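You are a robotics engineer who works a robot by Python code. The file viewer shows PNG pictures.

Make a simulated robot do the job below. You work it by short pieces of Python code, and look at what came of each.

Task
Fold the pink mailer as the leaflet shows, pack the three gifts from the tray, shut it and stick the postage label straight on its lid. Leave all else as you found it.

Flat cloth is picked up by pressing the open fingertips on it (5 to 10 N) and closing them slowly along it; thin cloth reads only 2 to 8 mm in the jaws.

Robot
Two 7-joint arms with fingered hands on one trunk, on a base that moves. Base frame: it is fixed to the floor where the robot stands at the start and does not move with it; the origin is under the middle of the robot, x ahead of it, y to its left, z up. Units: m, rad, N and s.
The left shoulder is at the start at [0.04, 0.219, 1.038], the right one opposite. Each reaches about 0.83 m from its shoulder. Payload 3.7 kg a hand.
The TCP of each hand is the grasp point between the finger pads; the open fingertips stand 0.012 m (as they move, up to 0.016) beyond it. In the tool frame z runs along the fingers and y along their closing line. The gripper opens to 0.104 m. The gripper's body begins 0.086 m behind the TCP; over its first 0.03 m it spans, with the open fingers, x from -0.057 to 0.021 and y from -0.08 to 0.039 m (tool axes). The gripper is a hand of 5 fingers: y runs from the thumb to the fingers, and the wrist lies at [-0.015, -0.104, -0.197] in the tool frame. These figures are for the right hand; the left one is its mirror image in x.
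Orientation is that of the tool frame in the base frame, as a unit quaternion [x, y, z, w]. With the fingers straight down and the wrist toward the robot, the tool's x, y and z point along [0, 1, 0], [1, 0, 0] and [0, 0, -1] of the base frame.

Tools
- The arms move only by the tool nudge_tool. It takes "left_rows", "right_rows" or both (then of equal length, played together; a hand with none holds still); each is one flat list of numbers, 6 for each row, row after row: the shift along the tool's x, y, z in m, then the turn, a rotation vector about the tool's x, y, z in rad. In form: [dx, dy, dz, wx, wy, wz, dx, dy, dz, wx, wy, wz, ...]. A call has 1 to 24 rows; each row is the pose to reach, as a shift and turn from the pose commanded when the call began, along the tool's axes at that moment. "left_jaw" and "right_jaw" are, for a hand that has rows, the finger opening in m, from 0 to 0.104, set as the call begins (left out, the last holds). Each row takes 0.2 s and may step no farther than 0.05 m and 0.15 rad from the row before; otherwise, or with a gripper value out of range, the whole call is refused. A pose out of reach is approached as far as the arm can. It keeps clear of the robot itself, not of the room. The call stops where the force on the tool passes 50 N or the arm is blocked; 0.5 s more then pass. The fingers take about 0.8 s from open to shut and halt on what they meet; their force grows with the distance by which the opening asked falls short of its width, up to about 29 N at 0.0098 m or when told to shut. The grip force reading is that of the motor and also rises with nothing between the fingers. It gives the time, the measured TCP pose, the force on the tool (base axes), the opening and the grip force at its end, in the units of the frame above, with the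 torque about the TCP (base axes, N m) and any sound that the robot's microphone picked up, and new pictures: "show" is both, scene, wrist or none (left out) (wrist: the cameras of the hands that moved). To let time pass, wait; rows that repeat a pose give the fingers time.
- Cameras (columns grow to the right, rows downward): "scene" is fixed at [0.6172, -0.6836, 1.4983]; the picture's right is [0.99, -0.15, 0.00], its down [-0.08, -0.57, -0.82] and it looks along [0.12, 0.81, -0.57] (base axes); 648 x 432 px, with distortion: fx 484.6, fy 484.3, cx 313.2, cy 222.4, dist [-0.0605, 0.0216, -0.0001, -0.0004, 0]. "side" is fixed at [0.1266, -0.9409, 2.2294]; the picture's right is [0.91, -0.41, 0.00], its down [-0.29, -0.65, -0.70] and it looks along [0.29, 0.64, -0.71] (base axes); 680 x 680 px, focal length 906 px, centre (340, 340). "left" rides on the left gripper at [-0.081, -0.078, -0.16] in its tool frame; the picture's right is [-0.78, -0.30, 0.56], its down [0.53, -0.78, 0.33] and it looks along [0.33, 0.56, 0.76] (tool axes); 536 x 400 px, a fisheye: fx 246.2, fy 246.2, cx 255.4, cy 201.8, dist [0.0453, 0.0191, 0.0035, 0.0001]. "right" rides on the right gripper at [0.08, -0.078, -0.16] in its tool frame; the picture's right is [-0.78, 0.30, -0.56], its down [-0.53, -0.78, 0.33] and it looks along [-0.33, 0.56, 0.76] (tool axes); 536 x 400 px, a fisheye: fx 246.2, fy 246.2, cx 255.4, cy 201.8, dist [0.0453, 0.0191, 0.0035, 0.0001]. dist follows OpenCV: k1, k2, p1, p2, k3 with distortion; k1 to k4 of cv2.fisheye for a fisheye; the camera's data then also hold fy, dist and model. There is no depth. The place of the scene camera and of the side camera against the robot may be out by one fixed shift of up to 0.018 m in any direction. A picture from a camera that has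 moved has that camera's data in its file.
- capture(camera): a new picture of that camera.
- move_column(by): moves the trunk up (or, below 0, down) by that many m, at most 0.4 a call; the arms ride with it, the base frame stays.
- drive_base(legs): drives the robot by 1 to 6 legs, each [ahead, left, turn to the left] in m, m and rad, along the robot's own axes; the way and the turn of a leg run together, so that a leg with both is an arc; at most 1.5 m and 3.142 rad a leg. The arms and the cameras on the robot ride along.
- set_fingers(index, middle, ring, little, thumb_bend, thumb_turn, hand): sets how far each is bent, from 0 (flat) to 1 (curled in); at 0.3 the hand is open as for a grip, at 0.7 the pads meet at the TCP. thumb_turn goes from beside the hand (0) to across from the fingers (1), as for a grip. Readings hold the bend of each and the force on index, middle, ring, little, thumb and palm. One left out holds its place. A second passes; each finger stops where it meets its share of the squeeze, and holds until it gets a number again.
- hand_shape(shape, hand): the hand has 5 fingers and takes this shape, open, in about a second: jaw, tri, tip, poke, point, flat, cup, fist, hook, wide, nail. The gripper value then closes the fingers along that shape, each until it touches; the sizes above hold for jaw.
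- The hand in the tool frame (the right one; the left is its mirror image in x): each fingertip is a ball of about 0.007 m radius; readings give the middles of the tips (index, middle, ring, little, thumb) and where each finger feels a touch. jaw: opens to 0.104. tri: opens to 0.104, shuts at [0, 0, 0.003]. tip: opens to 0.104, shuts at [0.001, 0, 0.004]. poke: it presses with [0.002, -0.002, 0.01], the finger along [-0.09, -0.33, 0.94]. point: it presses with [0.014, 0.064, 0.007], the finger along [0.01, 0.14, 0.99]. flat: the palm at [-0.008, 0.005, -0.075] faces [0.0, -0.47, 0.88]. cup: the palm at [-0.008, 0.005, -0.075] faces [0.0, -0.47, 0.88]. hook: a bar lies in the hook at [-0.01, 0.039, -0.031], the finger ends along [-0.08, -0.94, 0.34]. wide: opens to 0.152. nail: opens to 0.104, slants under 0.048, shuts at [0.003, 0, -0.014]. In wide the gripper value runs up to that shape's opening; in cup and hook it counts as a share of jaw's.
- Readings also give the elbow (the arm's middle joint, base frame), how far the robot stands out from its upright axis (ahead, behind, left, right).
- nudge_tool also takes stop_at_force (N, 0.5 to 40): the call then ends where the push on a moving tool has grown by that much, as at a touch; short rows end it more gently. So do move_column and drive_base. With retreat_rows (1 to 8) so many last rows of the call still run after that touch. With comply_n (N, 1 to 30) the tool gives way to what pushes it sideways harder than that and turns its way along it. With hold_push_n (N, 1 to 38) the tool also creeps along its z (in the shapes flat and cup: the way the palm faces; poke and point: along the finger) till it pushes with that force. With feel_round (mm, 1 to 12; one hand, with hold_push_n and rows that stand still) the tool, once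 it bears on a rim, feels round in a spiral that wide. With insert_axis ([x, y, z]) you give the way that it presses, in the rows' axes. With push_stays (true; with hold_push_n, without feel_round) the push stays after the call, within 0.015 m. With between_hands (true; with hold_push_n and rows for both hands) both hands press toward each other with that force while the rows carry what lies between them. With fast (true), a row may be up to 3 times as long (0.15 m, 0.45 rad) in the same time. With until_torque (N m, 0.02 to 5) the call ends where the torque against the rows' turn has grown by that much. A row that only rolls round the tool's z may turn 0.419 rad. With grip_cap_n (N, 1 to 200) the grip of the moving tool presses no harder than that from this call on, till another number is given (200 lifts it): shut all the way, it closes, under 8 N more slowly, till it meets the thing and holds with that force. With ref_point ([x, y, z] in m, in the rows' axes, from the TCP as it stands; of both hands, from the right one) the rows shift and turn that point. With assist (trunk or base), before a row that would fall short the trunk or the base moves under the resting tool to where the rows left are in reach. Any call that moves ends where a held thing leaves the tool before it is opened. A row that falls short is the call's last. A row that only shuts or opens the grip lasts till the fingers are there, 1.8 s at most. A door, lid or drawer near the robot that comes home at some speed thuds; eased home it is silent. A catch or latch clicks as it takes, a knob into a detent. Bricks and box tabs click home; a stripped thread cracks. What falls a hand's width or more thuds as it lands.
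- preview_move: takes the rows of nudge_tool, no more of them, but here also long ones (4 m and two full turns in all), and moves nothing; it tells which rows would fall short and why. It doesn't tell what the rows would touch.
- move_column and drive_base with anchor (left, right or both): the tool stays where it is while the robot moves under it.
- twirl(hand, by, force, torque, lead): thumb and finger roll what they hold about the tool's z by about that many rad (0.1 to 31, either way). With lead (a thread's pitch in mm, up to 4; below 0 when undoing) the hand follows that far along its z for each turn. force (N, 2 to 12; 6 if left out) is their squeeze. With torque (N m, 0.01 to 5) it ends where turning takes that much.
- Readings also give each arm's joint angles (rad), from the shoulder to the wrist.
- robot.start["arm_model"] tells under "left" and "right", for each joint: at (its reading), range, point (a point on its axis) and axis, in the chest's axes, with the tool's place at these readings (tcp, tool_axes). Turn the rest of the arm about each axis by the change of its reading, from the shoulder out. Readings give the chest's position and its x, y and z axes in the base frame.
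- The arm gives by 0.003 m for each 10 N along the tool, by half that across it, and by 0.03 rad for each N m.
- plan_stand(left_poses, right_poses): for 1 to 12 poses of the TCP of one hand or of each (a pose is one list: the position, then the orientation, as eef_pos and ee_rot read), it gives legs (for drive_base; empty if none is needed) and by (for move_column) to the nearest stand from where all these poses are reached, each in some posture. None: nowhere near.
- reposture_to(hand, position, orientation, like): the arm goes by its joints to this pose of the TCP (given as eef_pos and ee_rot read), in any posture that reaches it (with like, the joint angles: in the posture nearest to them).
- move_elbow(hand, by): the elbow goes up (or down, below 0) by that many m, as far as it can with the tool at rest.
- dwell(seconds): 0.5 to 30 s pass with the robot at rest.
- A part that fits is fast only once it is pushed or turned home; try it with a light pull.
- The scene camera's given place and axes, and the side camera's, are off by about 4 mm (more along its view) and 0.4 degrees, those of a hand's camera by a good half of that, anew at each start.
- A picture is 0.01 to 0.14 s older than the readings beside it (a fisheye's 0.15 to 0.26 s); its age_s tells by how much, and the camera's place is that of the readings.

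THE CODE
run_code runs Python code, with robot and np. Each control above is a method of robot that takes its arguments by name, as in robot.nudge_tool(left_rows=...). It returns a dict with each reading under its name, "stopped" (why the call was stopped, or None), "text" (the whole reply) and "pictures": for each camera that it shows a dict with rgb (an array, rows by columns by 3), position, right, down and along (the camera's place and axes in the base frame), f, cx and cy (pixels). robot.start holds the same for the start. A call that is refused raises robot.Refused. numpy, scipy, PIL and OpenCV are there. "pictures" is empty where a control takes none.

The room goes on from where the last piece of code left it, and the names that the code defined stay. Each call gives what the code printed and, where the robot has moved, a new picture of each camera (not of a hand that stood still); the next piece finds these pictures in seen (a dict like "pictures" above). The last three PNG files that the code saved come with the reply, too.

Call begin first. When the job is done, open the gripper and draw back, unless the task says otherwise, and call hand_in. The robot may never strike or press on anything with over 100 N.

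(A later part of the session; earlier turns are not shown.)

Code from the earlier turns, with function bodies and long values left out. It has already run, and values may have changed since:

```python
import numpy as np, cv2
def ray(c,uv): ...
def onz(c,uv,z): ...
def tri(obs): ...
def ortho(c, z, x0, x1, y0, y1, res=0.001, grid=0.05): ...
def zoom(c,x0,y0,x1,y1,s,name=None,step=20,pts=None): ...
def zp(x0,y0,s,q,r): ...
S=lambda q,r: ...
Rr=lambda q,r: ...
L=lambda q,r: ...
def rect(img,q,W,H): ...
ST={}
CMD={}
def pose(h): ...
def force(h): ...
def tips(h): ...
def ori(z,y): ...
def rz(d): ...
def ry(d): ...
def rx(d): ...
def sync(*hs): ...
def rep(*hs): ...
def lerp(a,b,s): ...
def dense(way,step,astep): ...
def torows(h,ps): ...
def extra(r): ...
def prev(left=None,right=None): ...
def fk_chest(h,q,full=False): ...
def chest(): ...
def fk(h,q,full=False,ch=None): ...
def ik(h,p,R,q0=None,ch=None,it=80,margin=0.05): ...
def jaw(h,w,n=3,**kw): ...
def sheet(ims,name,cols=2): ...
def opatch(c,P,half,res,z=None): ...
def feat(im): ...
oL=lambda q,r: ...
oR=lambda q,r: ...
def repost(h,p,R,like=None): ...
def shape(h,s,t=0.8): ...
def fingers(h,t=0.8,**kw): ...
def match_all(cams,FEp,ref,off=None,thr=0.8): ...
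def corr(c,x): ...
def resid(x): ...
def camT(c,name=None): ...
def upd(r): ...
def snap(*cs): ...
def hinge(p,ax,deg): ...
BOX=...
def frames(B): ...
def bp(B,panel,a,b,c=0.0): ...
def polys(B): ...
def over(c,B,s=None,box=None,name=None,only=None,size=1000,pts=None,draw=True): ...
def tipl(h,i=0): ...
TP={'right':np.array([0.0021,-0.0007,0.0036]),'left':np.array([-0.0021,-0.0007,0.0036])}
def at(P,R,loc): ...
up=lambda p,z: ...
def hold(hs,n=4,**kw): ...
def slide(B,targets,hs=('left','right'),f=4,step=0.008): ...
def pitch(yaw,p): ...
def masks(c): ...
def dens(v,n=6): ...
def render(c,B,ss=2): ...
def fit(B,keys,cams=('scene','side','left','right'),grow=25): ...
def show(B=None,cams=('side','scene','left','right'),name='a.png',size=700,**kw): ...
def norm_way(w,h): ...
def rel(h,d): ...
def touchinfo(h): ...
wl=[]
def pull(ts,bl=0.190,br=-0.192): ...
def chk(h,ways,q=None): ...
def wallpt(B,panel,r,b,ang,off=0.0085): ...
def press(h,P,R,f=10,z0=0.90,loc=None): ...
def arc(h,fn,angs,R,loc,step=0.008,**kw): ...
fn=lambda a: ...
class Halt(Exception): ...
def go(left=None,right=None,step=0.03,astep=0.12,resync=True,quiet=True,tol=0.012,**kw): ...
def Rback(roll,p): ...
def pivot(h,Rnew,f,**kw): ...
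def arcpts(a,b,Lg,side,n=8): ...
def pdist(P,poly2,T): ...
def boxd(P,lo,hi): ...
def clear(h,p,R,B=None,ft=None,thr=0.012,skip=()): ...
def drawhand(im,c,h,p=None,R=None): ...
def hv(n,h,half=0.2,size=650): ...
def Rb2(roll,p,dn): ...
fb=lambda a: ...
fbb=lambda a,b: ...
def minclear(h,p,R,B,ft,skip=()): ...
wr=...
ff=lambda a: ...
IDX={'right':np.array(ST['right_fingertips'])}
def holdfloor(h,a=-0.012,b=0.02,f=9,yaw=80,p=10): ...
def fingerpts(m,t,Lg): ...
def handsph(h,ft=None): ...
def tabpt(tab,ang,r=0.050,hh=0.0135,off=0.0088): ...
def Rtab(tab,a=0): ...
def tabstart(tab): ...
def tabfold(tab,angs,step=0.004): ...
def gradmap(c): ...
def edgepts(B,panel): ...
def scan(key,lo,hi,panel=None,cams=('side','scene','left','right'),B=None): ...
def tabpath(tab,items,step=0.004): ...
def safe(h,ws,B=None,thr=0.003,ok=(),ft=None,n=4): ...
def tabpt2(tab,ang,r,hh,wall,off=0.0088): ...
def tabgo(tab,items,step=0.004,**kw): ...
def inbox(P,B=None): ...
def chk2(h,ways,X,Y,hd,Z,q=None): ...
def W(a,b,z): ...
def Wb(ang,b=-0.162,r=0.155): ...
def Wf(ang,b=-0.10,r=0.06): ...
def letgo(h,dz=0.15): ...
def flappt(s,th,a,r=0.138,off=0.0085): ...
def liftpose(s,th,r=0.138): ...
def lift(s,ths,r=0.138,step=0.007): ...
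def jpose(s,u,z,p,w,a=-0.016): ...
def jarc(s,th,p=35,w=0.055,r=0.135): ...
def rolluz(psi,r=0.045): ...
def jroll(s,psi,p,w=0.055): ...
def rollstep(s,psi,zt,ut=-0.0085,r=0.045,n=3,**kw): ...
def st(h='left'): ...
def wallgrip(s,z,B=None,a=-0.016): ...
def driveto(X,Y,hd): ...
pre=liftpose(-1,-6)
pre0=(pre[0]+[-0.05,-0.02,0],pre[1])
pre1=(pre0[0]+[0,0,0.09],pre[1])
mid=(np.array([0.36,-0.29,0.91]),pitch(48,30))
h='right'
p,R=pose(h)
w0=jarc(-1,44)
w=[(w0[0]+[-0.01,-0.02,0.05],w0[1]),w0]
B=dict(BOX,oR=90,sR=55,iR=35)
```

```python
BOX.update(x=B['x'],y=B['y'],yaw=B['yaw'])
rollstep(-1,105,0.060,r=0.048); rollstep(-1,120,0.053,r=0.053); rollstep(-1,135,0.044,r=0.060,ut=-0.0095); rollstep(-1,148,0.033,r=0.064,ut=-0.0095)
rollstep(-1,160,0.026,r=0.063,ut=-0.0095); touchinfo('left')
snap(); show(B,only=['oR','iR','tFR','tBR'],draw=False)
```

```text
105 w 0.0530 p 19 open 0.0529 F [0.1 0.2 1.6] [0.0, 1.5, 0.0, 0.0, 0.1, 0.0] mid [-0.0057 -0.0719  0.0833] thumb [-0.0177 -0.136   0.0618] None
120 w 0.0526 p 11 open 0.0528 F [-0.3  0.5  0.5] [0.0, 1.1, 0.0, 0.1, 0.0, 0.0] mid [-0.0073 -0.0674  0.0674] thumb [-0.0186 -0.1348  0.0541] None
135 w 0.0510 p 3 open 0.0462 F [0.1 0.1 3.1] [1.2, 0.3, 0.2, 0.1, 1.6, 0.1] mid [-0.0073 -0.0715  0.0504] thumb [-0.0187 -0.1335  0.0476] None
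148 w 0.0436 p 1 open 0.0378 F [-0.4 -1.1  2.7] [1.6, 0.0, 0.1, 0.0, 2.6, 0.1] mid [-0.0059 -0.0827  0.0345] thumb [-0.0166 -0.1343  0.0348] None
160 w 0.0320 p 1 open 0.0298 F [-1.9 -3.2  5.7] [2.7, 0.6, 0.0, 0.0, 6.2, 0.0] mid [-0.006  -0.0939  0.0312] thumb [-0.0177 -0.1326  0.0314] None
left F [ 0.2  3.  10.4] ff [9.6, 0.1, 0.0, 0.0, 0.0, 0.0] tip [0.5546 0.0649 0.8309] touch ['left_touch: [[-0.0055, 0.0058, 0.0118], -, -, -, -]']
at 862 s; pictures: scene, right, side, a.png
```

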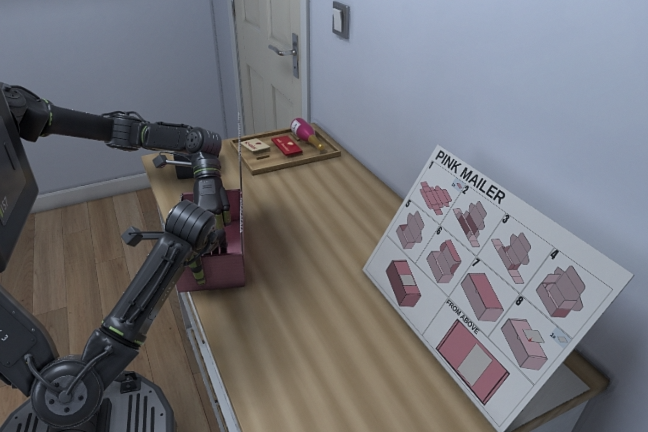

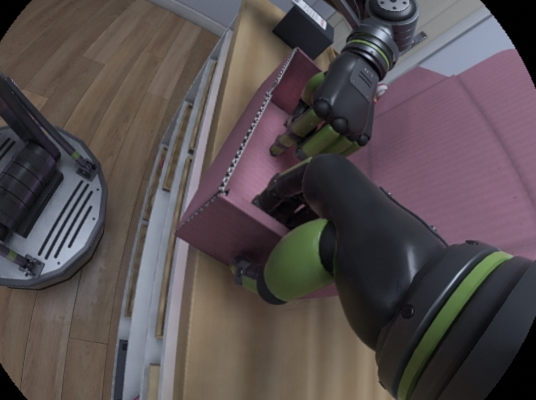

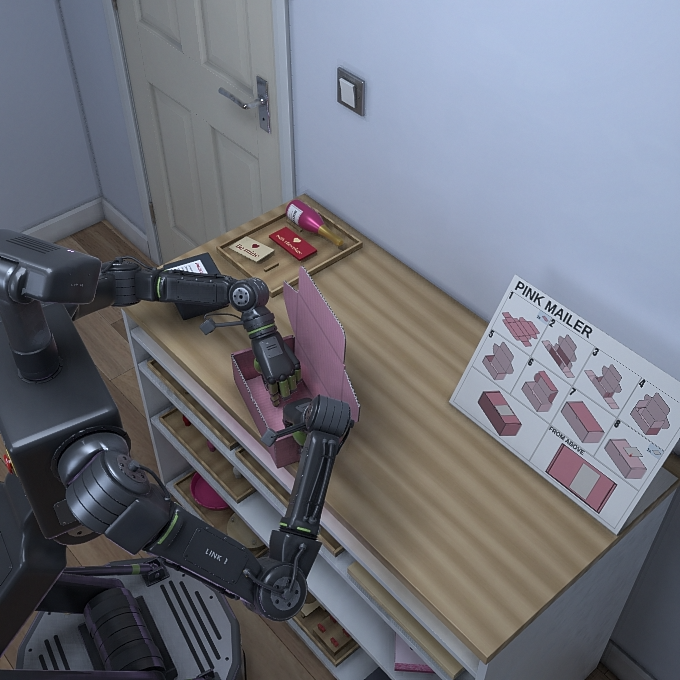

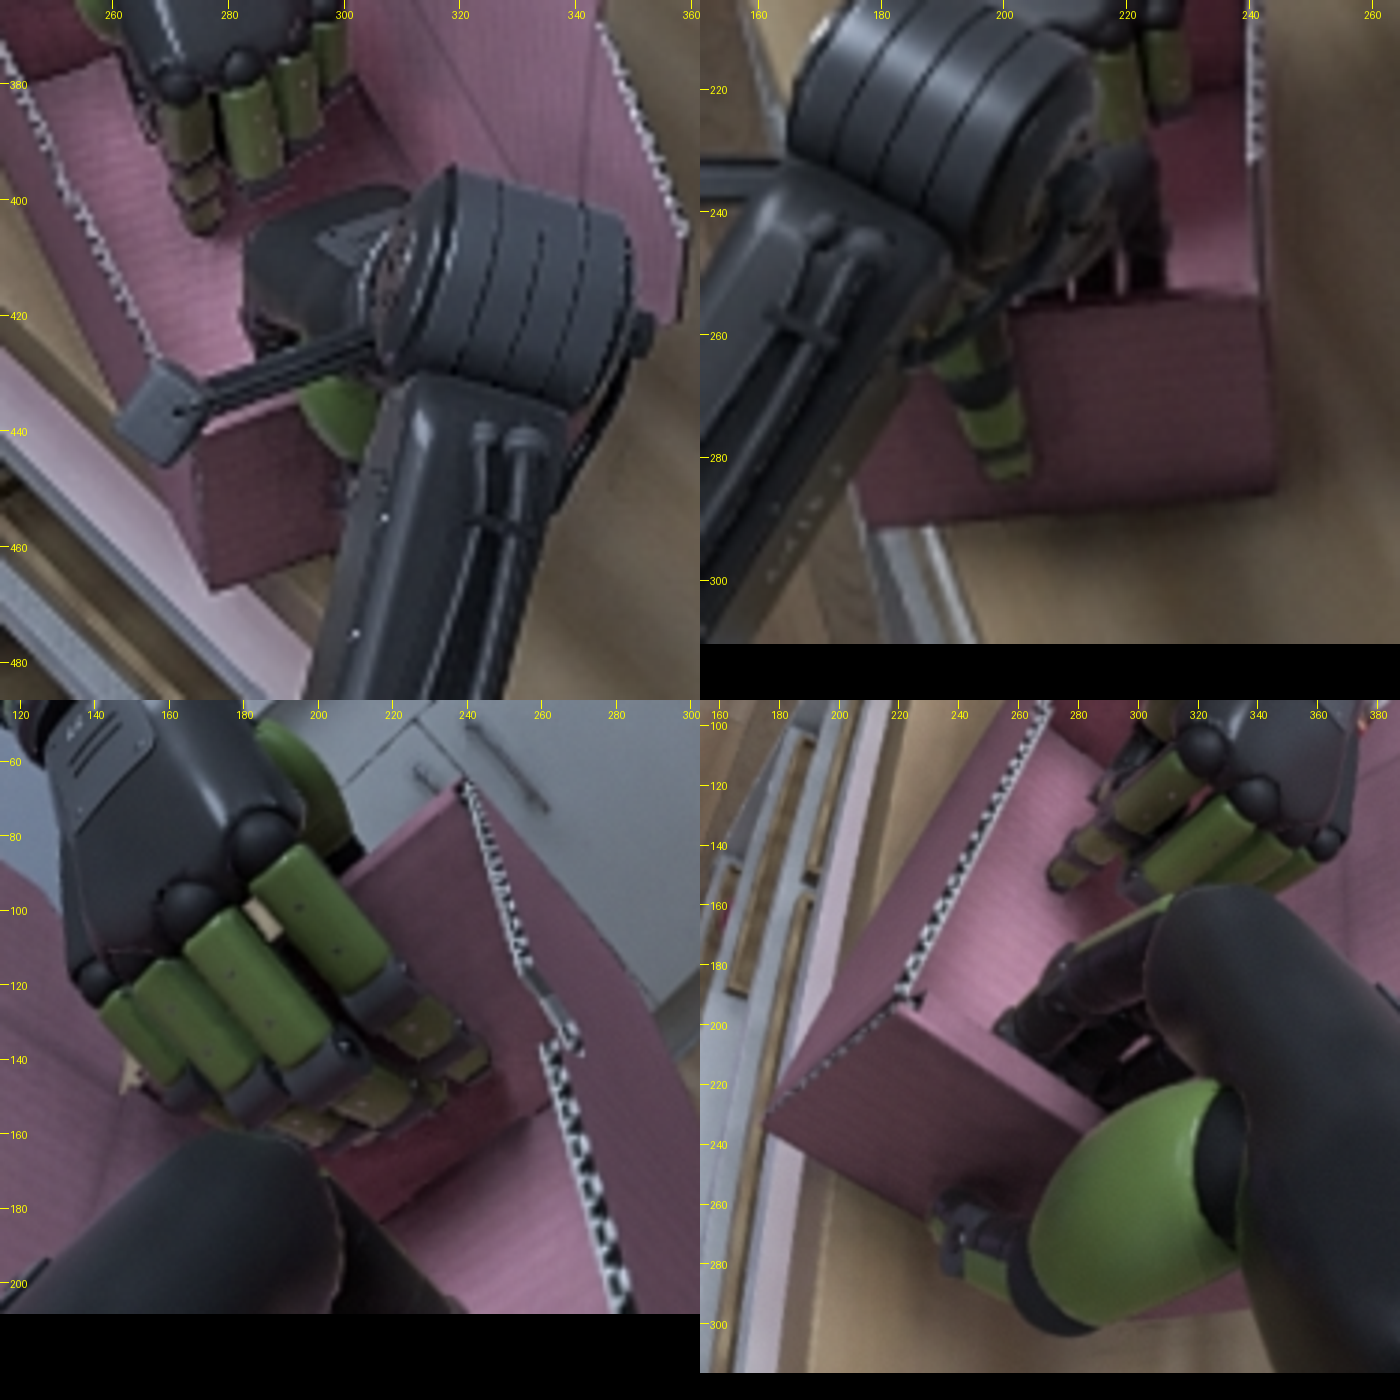

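```python
print(inbox(CMD[h][0]),inbox(pose(h)[0]))
def pin(s,b,z,p=1,a=-0.016): return at(bp(BOX,'floor',a,s*b,z),rz(BOX['yaw'])*pitch(-s*90,p),np.array([0,0,0.004]))
go(right=[pin(-1,0.1145,0.030,2)]*4,right_jaw=0.0,grip_cap_n=10,resync=False); st(h)
go(right=[pin(-1,0.117,0.030,3)]*5,right_jaw=0.0,grip_cap_n=19,resync=False); st(h)
go(right=[pin(-1,0.119,0.030,3)]*5,right_jaw=0.0,grip_cap_n=29,resync=False); st(h)
upd(robot.dwell(seconds=0.6)); st(h); touchinfo('left')
snap(); show(B,only=['oR','iR','tFR','tBR'],draw=False)
```

```text
[-0.016  -0.1106  0.0306] [-0.0173 -0.1148  0.0335]
open 0.0233 g 9.8 F [ 0.1 -0.8  0.1] [4.0, 1.3, 0.5, 0.1, 7.5, 0.0] mid [-0.0062 -0.0992  0.0298] thumb [-0.0181 -0.1354  0.0301] []
open 0.0193 g 19.0 F [-1.3 -2.2  0.8] [8.4, 3.3, 0.9, 0.0, 15.2, 0.0] mid [-0.0068 -0.1014  0.031 ] thumb [-0.0173 -0.1341  0.0291] []
open 0.0092 g 28.6 F [ 2.8 -2.4  0.6] [18.6, 4.8, 0.3, 0.2, 24.9, 0.0] mid [-0.006  -0.1117  0.0346] thumb [-0.0199 -0.1287  0.0347] []
open 0.0095 g 28.9 F [-0.8 -2.3  0.1] [14.5, 5.8, 1.3, 0.2, 24.1, 0.1] mid [-0.008  -0.111   0.0335] thumb [-0.0215 -0.1288  0.0338] []
left F [-0.6  1.6  8.8] ff [9.3, 0.0, 0.1, 0.1, 0.1, 0.0] tip [0.5538 0.0637 0.8284] touch ['left_touch: [[-0.0047, 0.0057, 0.0103], -, -, -, -]']
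at 867 s; pictures: scene, right, side, a.png
```

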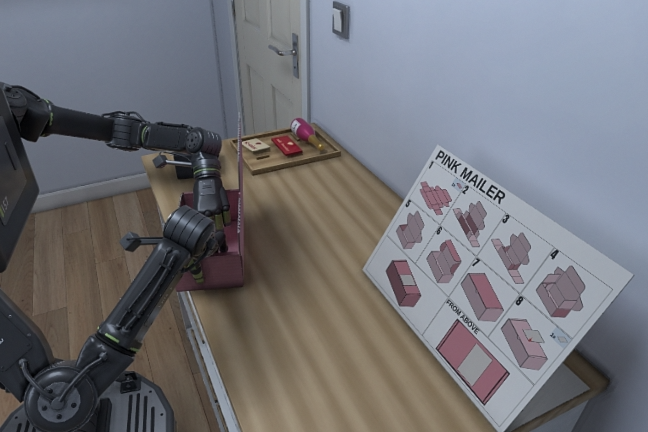

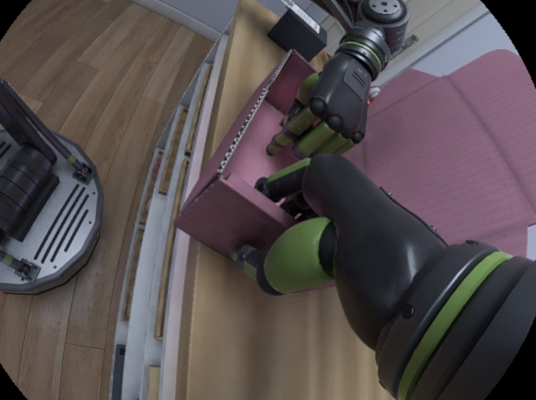

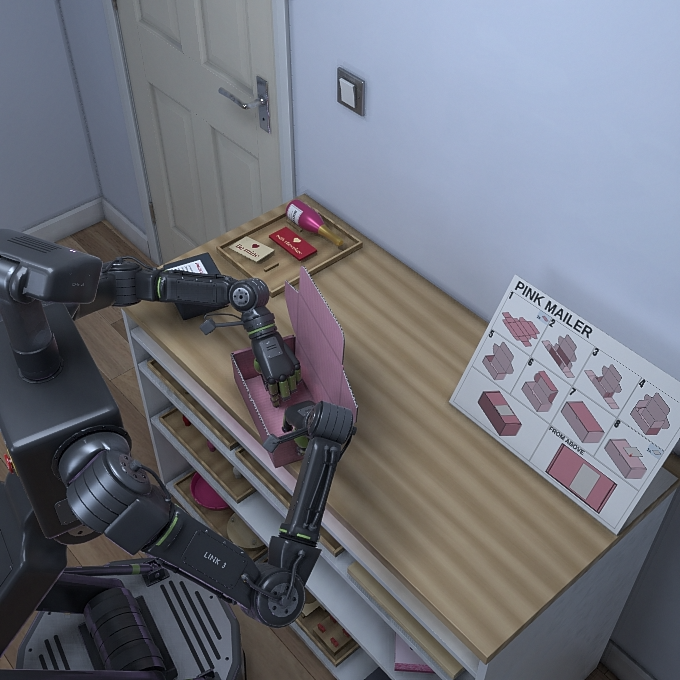

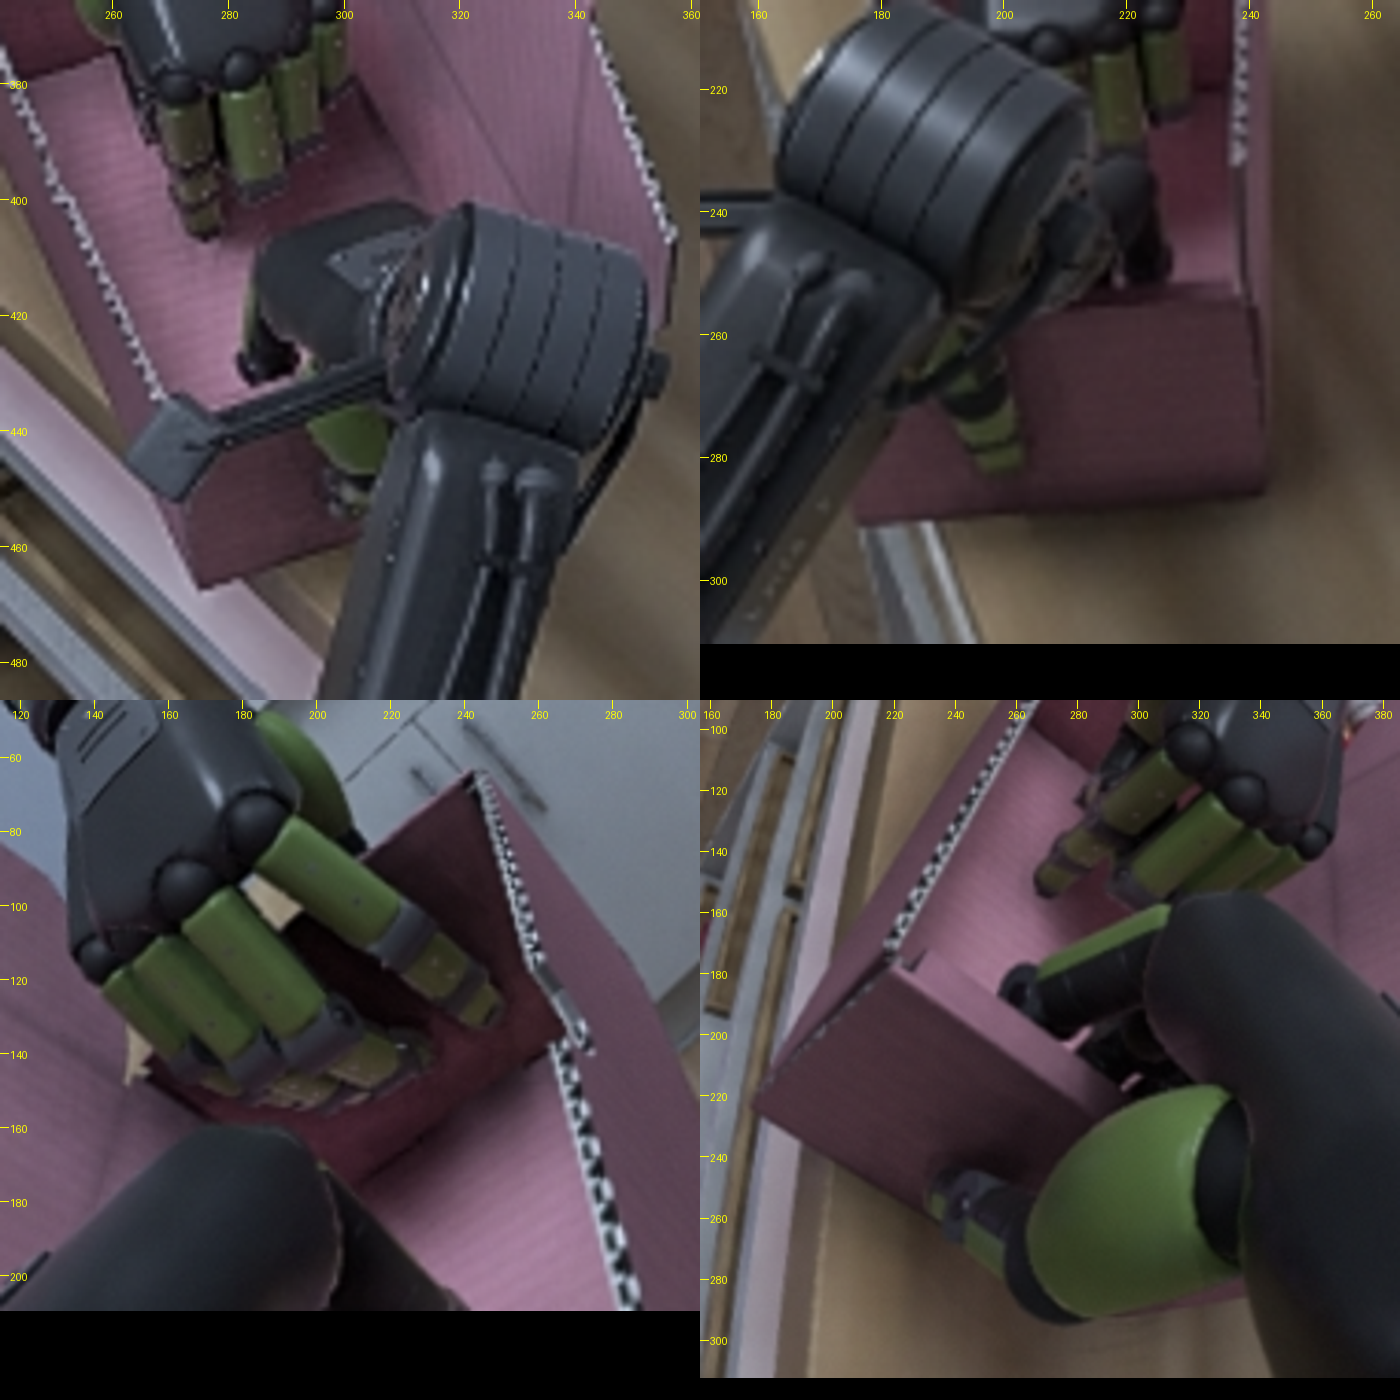

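```python
r=jaw(h,0.035,6,grip_cap_n=200); st(h); print(extra(r))
sync(h); p,R=pose(h); go(right=[(p+[0,0,0.10],R),(p+[-0.03,-0.08,0.16],R)],step=0.02)
snap(); BOX.update(oR=90,sR=90,iR=90,tFR=90,tBR=90); fit(BOX,['x','y','yaw','back']); show(BOX,only=['oR','iR','tFR','tBR'],draw=False); show(BOX,name='b.png')
```

```text
open 0.0353 g 0.1 F [ 0.3 -0.1 -0.1] [0.1, 0.0, 0.0, 0.0, 0.0, 0.1] mid [-0.0081 -0.0963  0.033 ] thumb [-0.0186 -0.1451  0.0306] ['heard: click, click']
right joints allow a turn about the tool's z of: [1.571, -2.793] | heard: click, click | stops so far: 2, the hardest at 54 N
{'x': 0.5603, 'y': 0.0408, 'yaw': -17.5695, 'back': 87.1351} 6825 -> 5853
at 872 s; pictures: scene, right, side, a.png, b.png
```

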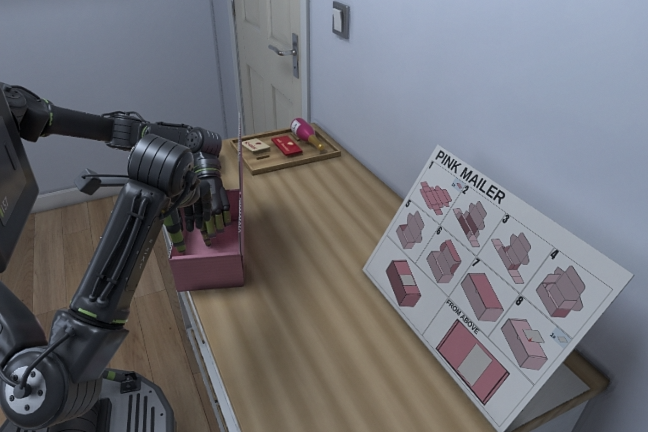

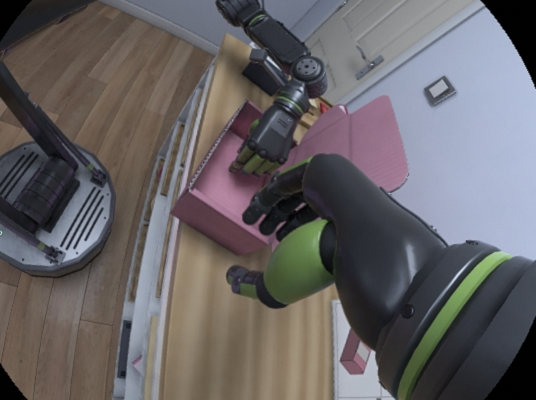

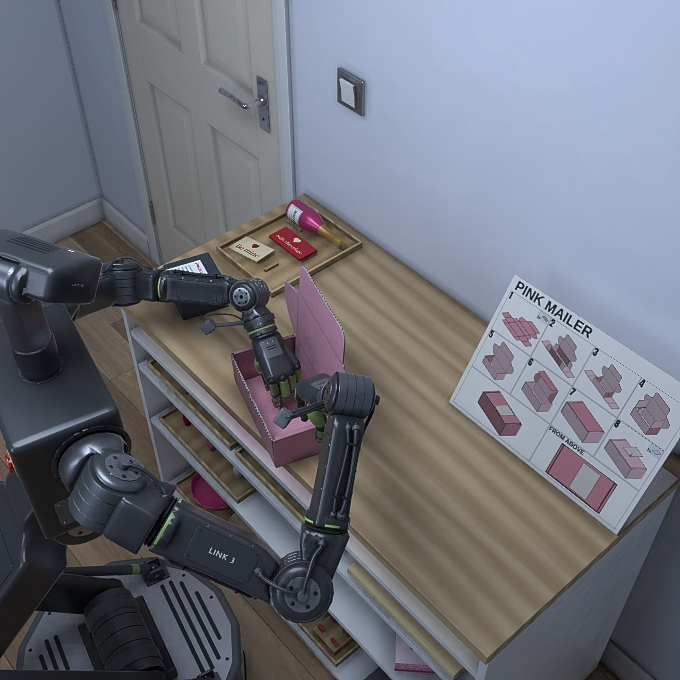

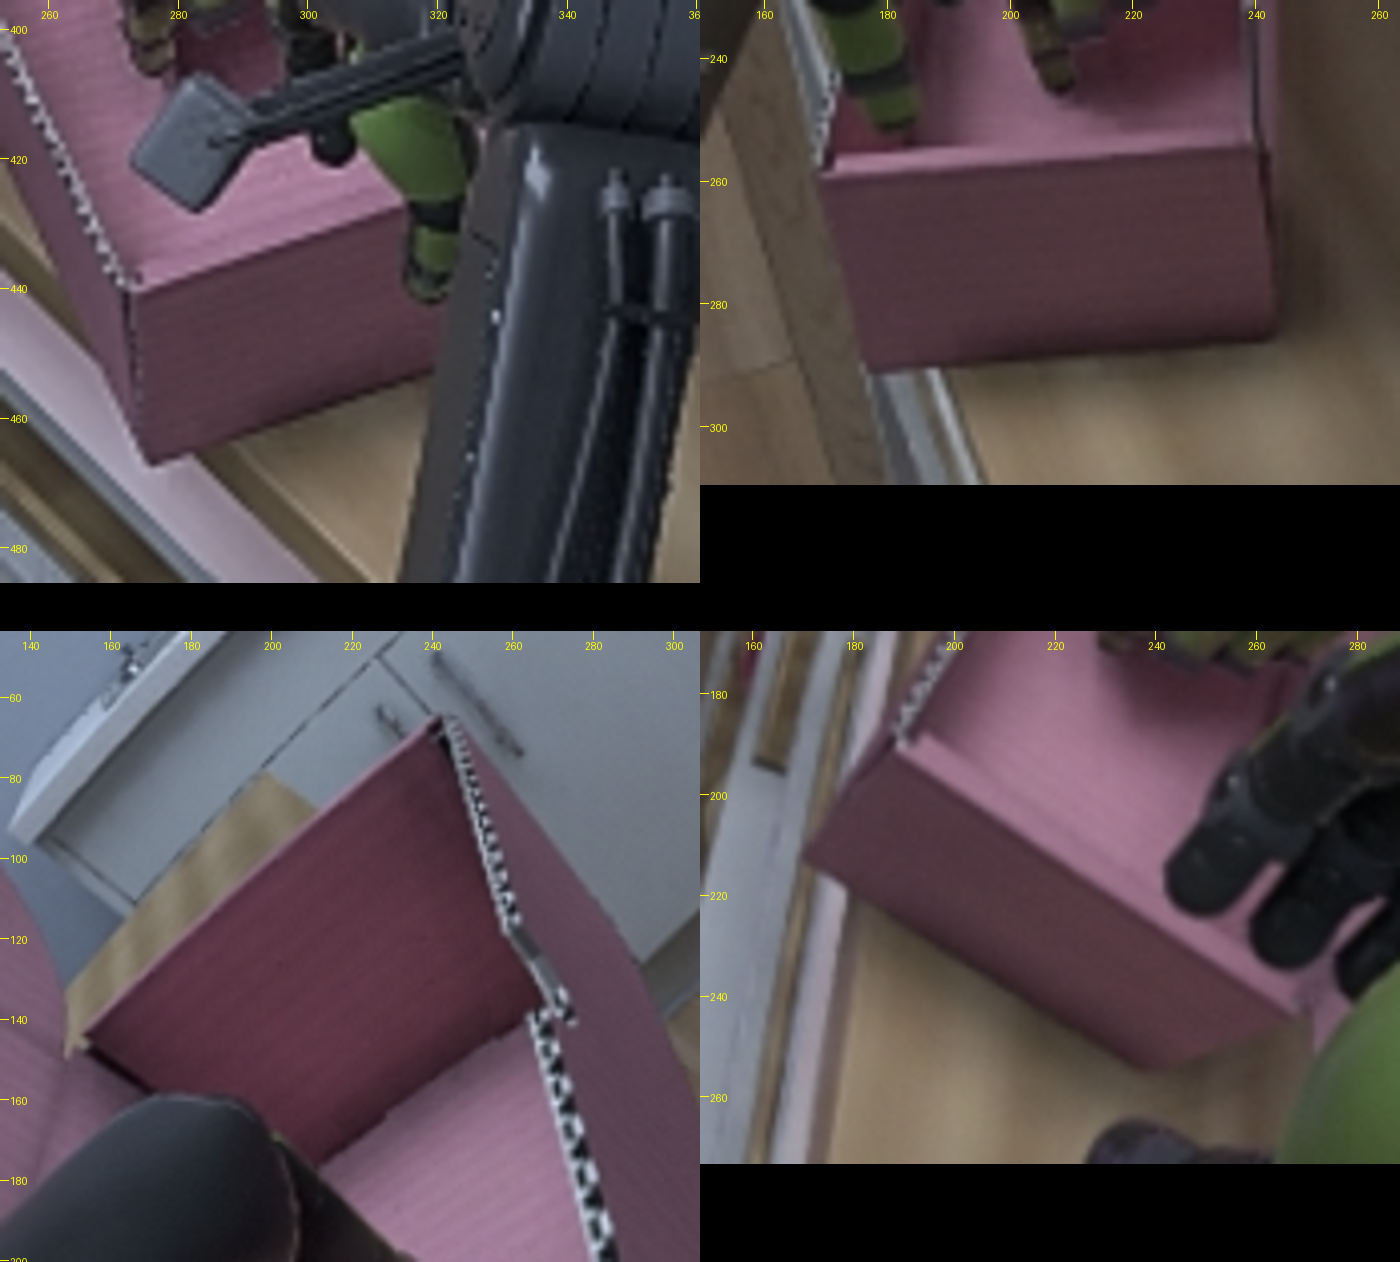

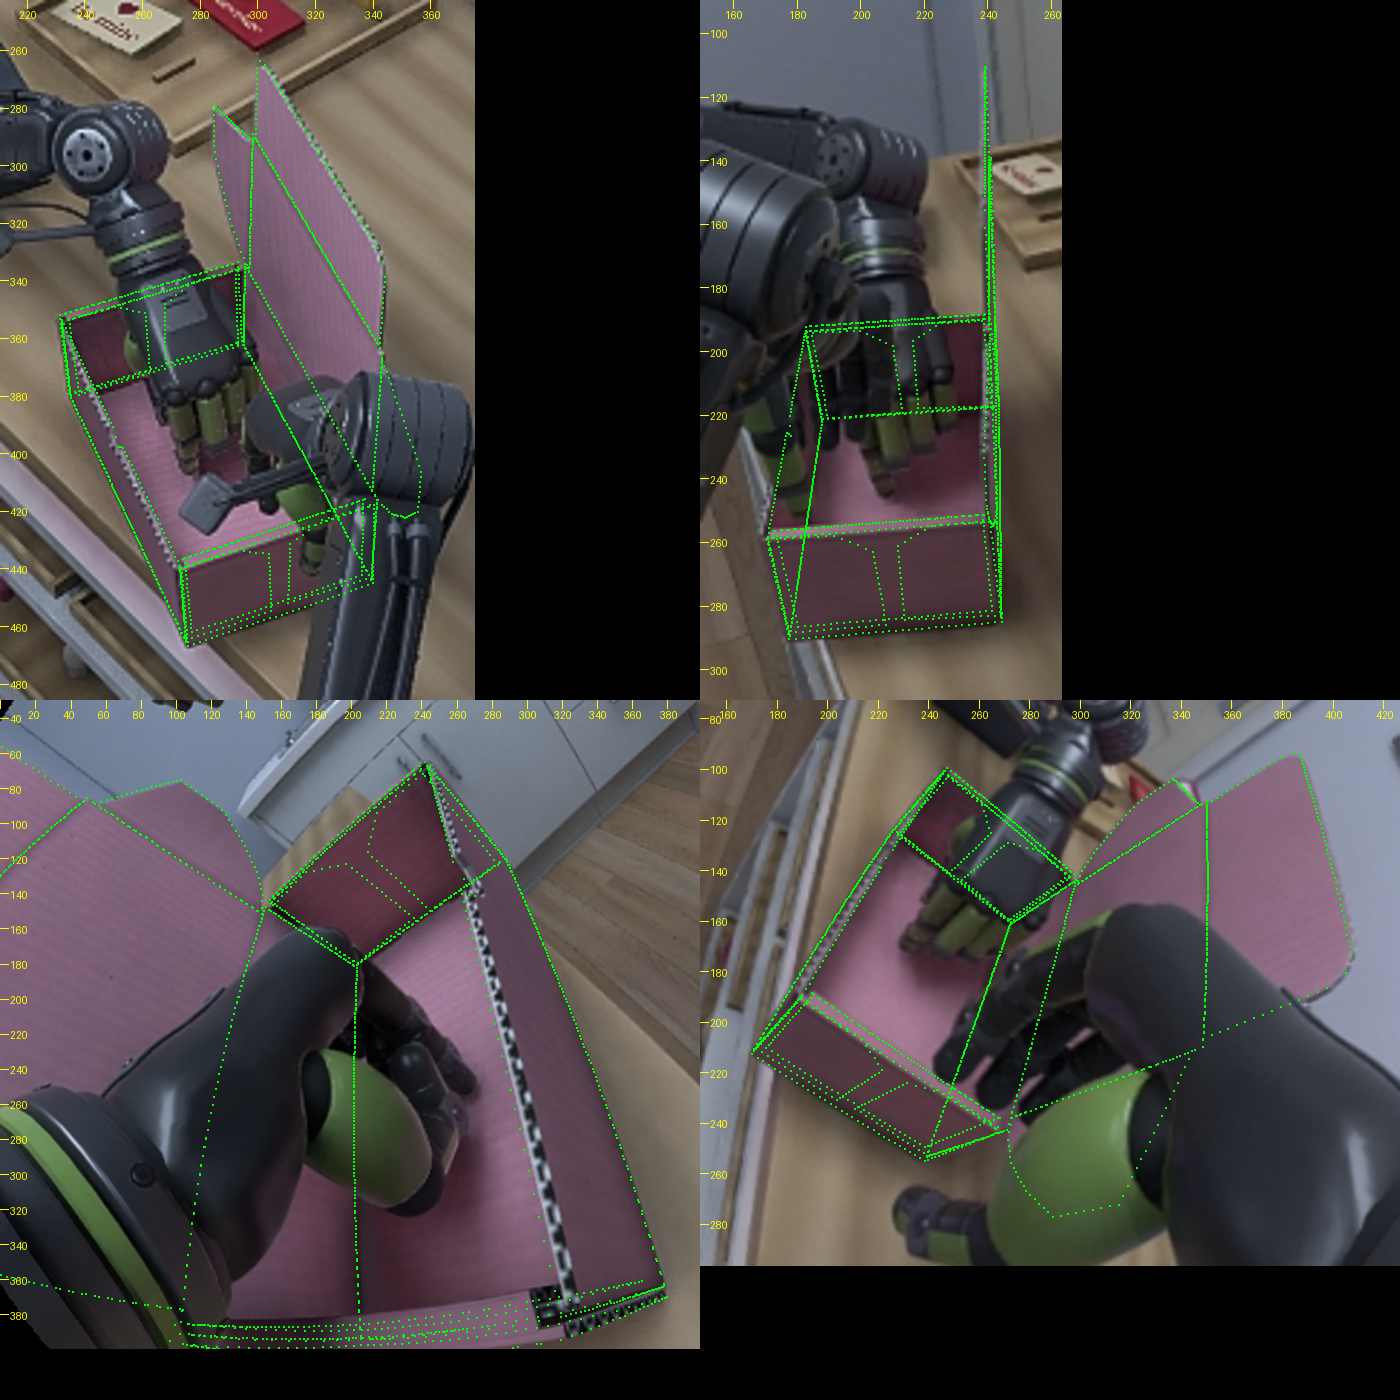

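```python
letgo('left',0.15); p,R=pose('left'); go(left=(bp(BOX,'floor',-0.03,0.13,0.17),R)); shape('left','jaw',0.3); jaw('left',0.04,5)
snap(); fit(BOX,['x','y','yaw','back'])
wl=[wallgrip(1,0.14),wallgrip(1,0.055)]; wr=[wallgrip(-1,0.14),wallgrip(-1,0.055)]
safe('left',wl,thr=0.001); safe('right',wr,thr=0.001)
go(left=wl,right=wr,left_jaw=0.04,right_jaw=0.04,step=0.02)
r=upd(robot.nudge_tool(left_rows=[0.0]*36,right_rows=[0.0]*36,left_jaw=0.0,right_jaw=0.0,grip_cap_n=10)); st('left'); st('right')
Bs=[dict(BOX,x=BOX['x']+(0.62-BOX['x'])*t,y=BOX['y']+(0.06-BOX['y'])*t,yaw=BOX['yaw']*(1-t)) for t in np.linspace(0,1,6)]
wl=[wallgrip(1,0.062,b) for b in Bs]+[wallgrip(1,0.055,Bs[-1])]; wr=[wallgrip(-1,0.062,b) for b in Bs]+[wallgrip(-1,0.055,Bs[-1])]
chk('left',wl[-1:]); chk('right',wr[-1:])
go(left=wl,right=wr,step=0.006,astep=0.04,resync=False); st('left'); st('right')
r=upd(robot.nudge_tool(left_rows=[0.0]*30,right_rows=[0.0]*30,left_jaw=0.04,right_jaw=0.04,grip_cap_n=200)); sync('left','right')
go(left=[wallgrip(1,0.15,Bs[-1]),(np.array([0.55,0.28,1.05]),pitch(-60,10))],right=[wallgrip(-1,0.15,Bs[-1]),(np.array([0.46,-0.2,1.03]),pitch(70,10))])
BOX.update(x=0.62,y=0.06,yaw=0); snap(); fit(BOX,['x','y','yaw','back']); show()
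```

```text
Traceback (most recent call last):
  File "code125", line 1, in <module>
    letgo('left',0.15); p,R=pose('left'); go(left=(bp(BOX,'floor',-0.03,0.13,0.17),R)); shape('left','jaw',0.3); jaw('left',0.04,5)
                                                                                        ~~~~~^^^^^^^^^^^^^^^^^^
  File "code16", line 5, in shape
    if t: upd(robot.dwell(seconds=t))
              ~~~~~~~~~~~^^^^^^^^^^^
Refused: 0.3 is not a number from 0.5 to 30
at 878 s; pictures: scene, left, side
```

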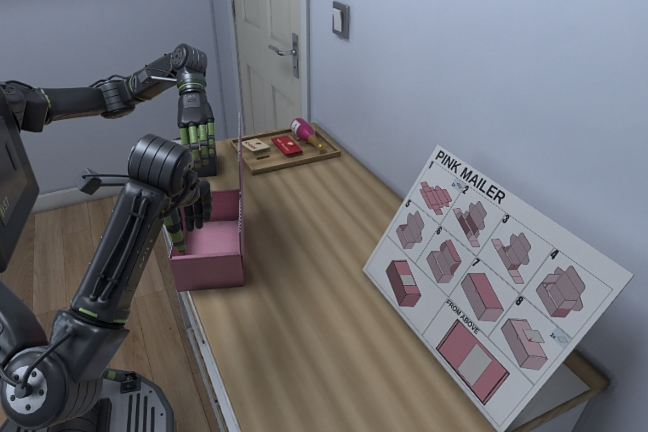

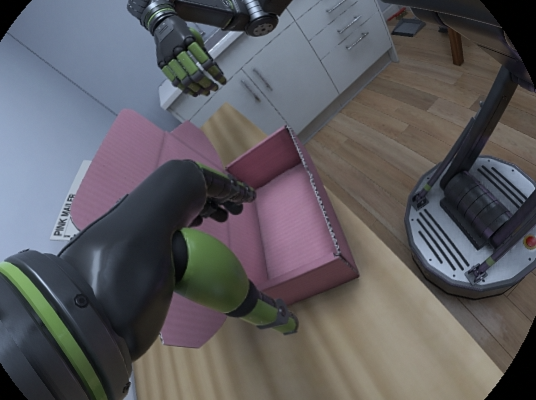

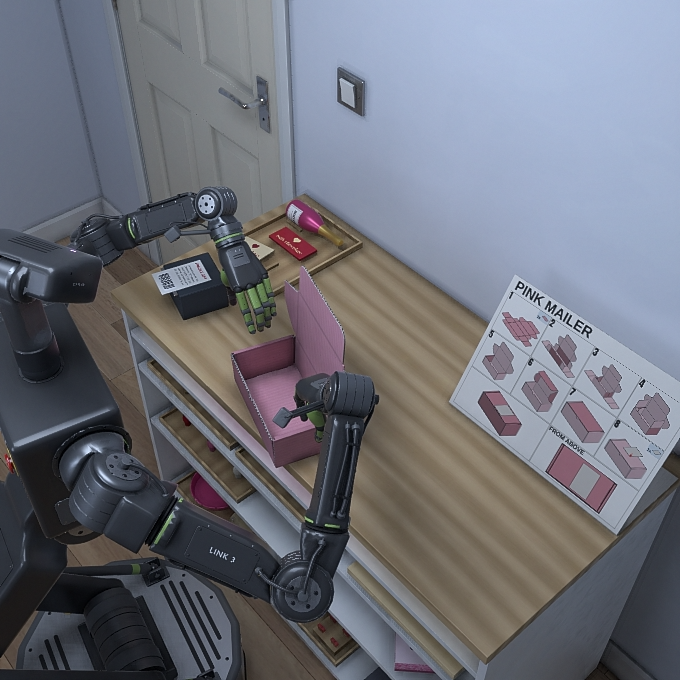

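```python
jaw('left',0.04,6)
snap(); fit(BOX,['x','y','yaw','back'])
wl=[wallgrip(1,0.14),wallgrip(1,0.055)]; wr=[wallgrip(-1,0.14),wallgrip(-1,0.055)]
safe('left',wl,thr=0.001); safe('right',wr,thr=0.001)
go(left=wl,right=wr,left_jaw=0.04,right_jaw=0.04,step=0.02)
r=upd(robot.nudge_tool(left_rows=[0.0]*36,right_rows=[0.0]*36,left_jaw=0.0,right_jaw=0.0,grip_cap_n=10)); st('left'); st('right')
Bs=[dict(BOX,x=BOX['x']+(0.62-BOX['x'])*t,y=BOX['y']+(0.06-BOX['y'])*t,yaw=BOX['yaw']*(1-t)) for t in np.linspace(0,1,6)]
wl=[wallgrip(1,0.062,b) for b in Bs]+[wallgrip(1,0.055,Bs[-1])]; wr=[wallgrip(-1,0.062,b) for b in Bs]+[wallgrip(-1,0.055,Bs[-1])]
chk('left',wl[-1:]); chk('right',wr[-1:])
go(left=wl,right=wr,step=0.006,astep=0.04,resync=False); st('left'); st('right')
r=upd(robot.nudge_tool(left_rows=[0.0]*30,right_rows=[0.0]*30,left_jaw=0.04,right_jaw=0.04,grip_cap_n=200)); sync('left','right')
go(left=[wallgrip(1,0.15,Bs[-1]),(np.array([0.55,0.28,1.05]),pitch(-60,10))],right=[wallgrip(-1,0.15,Bs[-1]),(np.array([0.46,-0.2,1.03]),pitch(70,10))])
BOX.update(x=0.62,y=0.06,yaw=0); snap(); fit(BOX,['x','y','yaw','back']); show()
```

```text
{'x': 0.5596, 'y': 0.0401, 'yaw': -17.2027, 'back': 87.1702} 3549 -> 3400
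open 0.0059 g 10.3 F [-0.5 -2.8  0.2] [5.7, 2.5, 0.6, 2.5, 8.5, 0.0] mid [-0.006   0.1103  0.0495] thumb [-0.0166  0.1304  0.0495] []
open 0.0068 g 9.7 F [0.1 2.9 0.1] [4.5, 2.7, 1.8, 1.6, 7.9, 0.1] mid [-0.0052 -0.1118  0.0494] thumb [-0.0161 -0.1308  0.049 ] []
left err 0.0000 q [ 0.95  0.89 -0.89  1.75  1.67 -1.25 -0.71] elbow [0.42 0.5  1.01] wrist [0.62 0.29 1.07]
right err 0.0000 q [ 1.03  0.36 -0.76  1.31  1.51 -1.6  -1.04] elbow [ 0.36 -0.27  0.98] wrist [ 0.62 -0.17  1.07]
open 0.0054 g 10.2 F [ 0.8 -1.7  1.7] [6.1, 2.5, 1.0, 1.7, 9.7, 0.0] mid [0.0153 0.1419 0.052 ] thumb [-0.0004  0.1588  0.0501] []
open 0.0067 g 10.5 F [-0.3  1.9 -0.4] [4.5, 2.6, 1.1, 1.6, 7.7, 0.0] mid [ 0.0797 -0.0685  0.0498] thumb [ 0.0748 -0.0899  0.0494] []
{'x': 0.6215, 'y': 0.0619, 'yaw': -0.365, 'back': 87.429} 3724 -> 3352
at 900 s; pictures: scene, right, left, side, a.png
```

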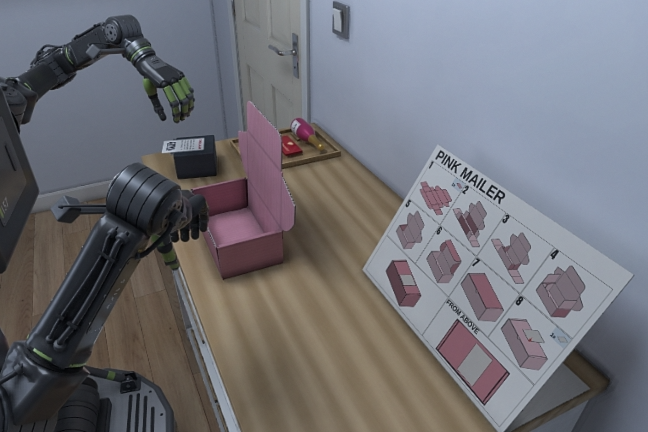

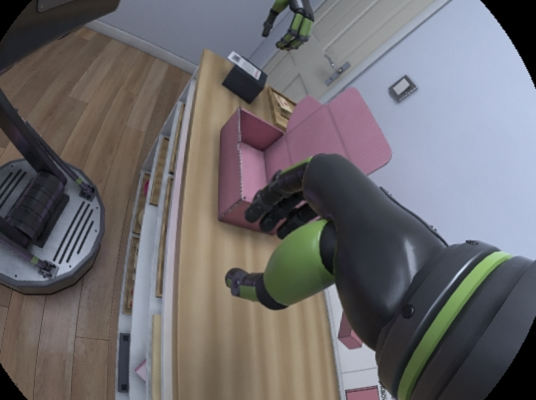

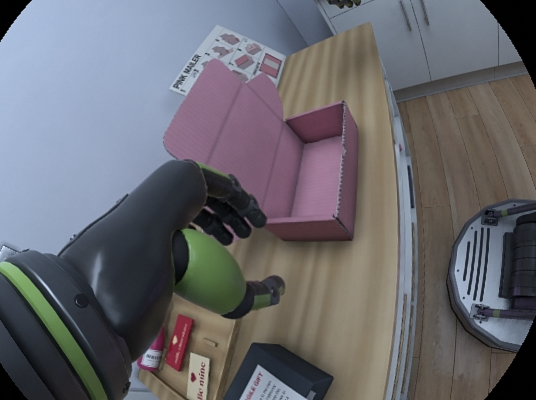

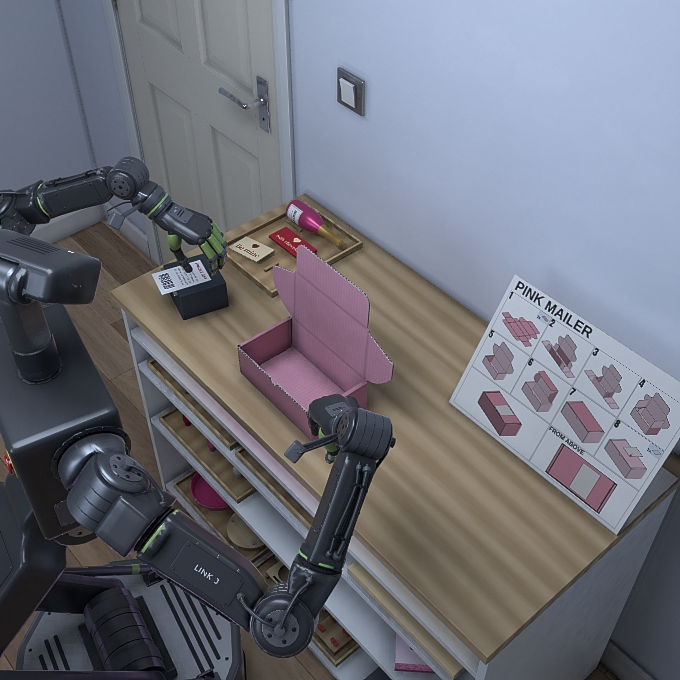

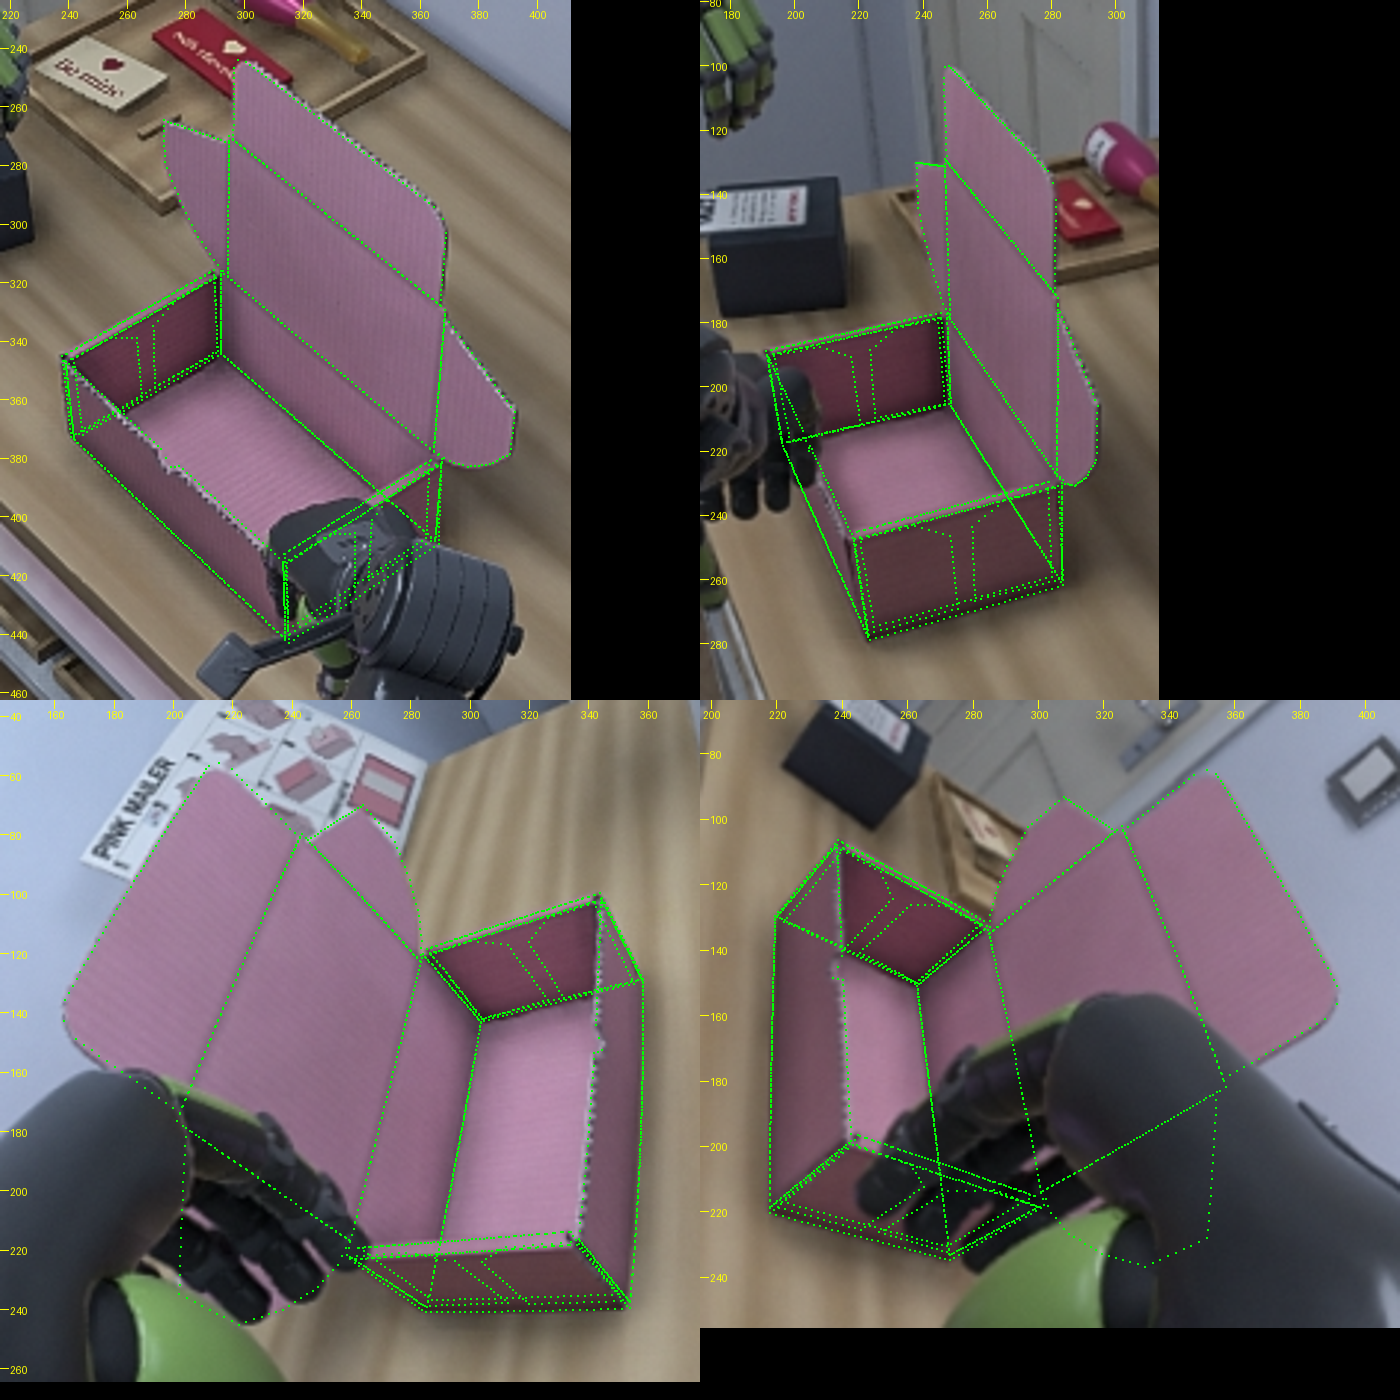

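```python
go(right=(np.array([0.42,-0.26,1.03]),pitch(50,10)))
driveto(0.128,0.30,-20); rep()
jaw('left',0.104,1)
views=[(np.array([0.74,0.40,1.02]),pitch(0,0)),(np.array([0.80,0.50,1.0]),pitch(-25,5))]
chk('left',views)
```

```text
drove None [0.1253 0.3071 1.1211] -20.2
left p [0.5792 0.4148 1.0509] y [ 0.35 -0.92  0.17] z [ 0.06 -0.16 -0.98] F [ 0.2 -0.5  0.2] open 0.0409 grip 0.1 ff [0.0, 0.0, 0.1, 0.0, 0.0, 0.1] q [ 1.03  1.44 -0.59  2.15  1.87 -1.16 -0.14]
right p [ 0.3651 -0.0991  1.0302] y [0.74 0.65 0.17] z [ 0.13  0.11 -0.98] F [-0.8 -0.2  0.9] open 0.0397 grip 0.0 ff [0.0, 0.0, 0.0, 0.0, 0.0, 0.1] q [ 0.38  1.22  0.17  2.05  1.92 -1.49 -0.45]
left err 0.0000 q [ 1.3   0.89 -0.88  1.77  0.89 -1.74  0.96] elbow [0.51 0.64 1.08] wrist [0.64 0.42 1.22]
left err 0.0000 q [ 1.16  1.13 -0.78  1.52  1.23 -1.25  0.19] elbow [0.47 0.71 1.08] wrist [0.7  0.56 1.19]
at 909 s; pictures: scene, right, left, side
```

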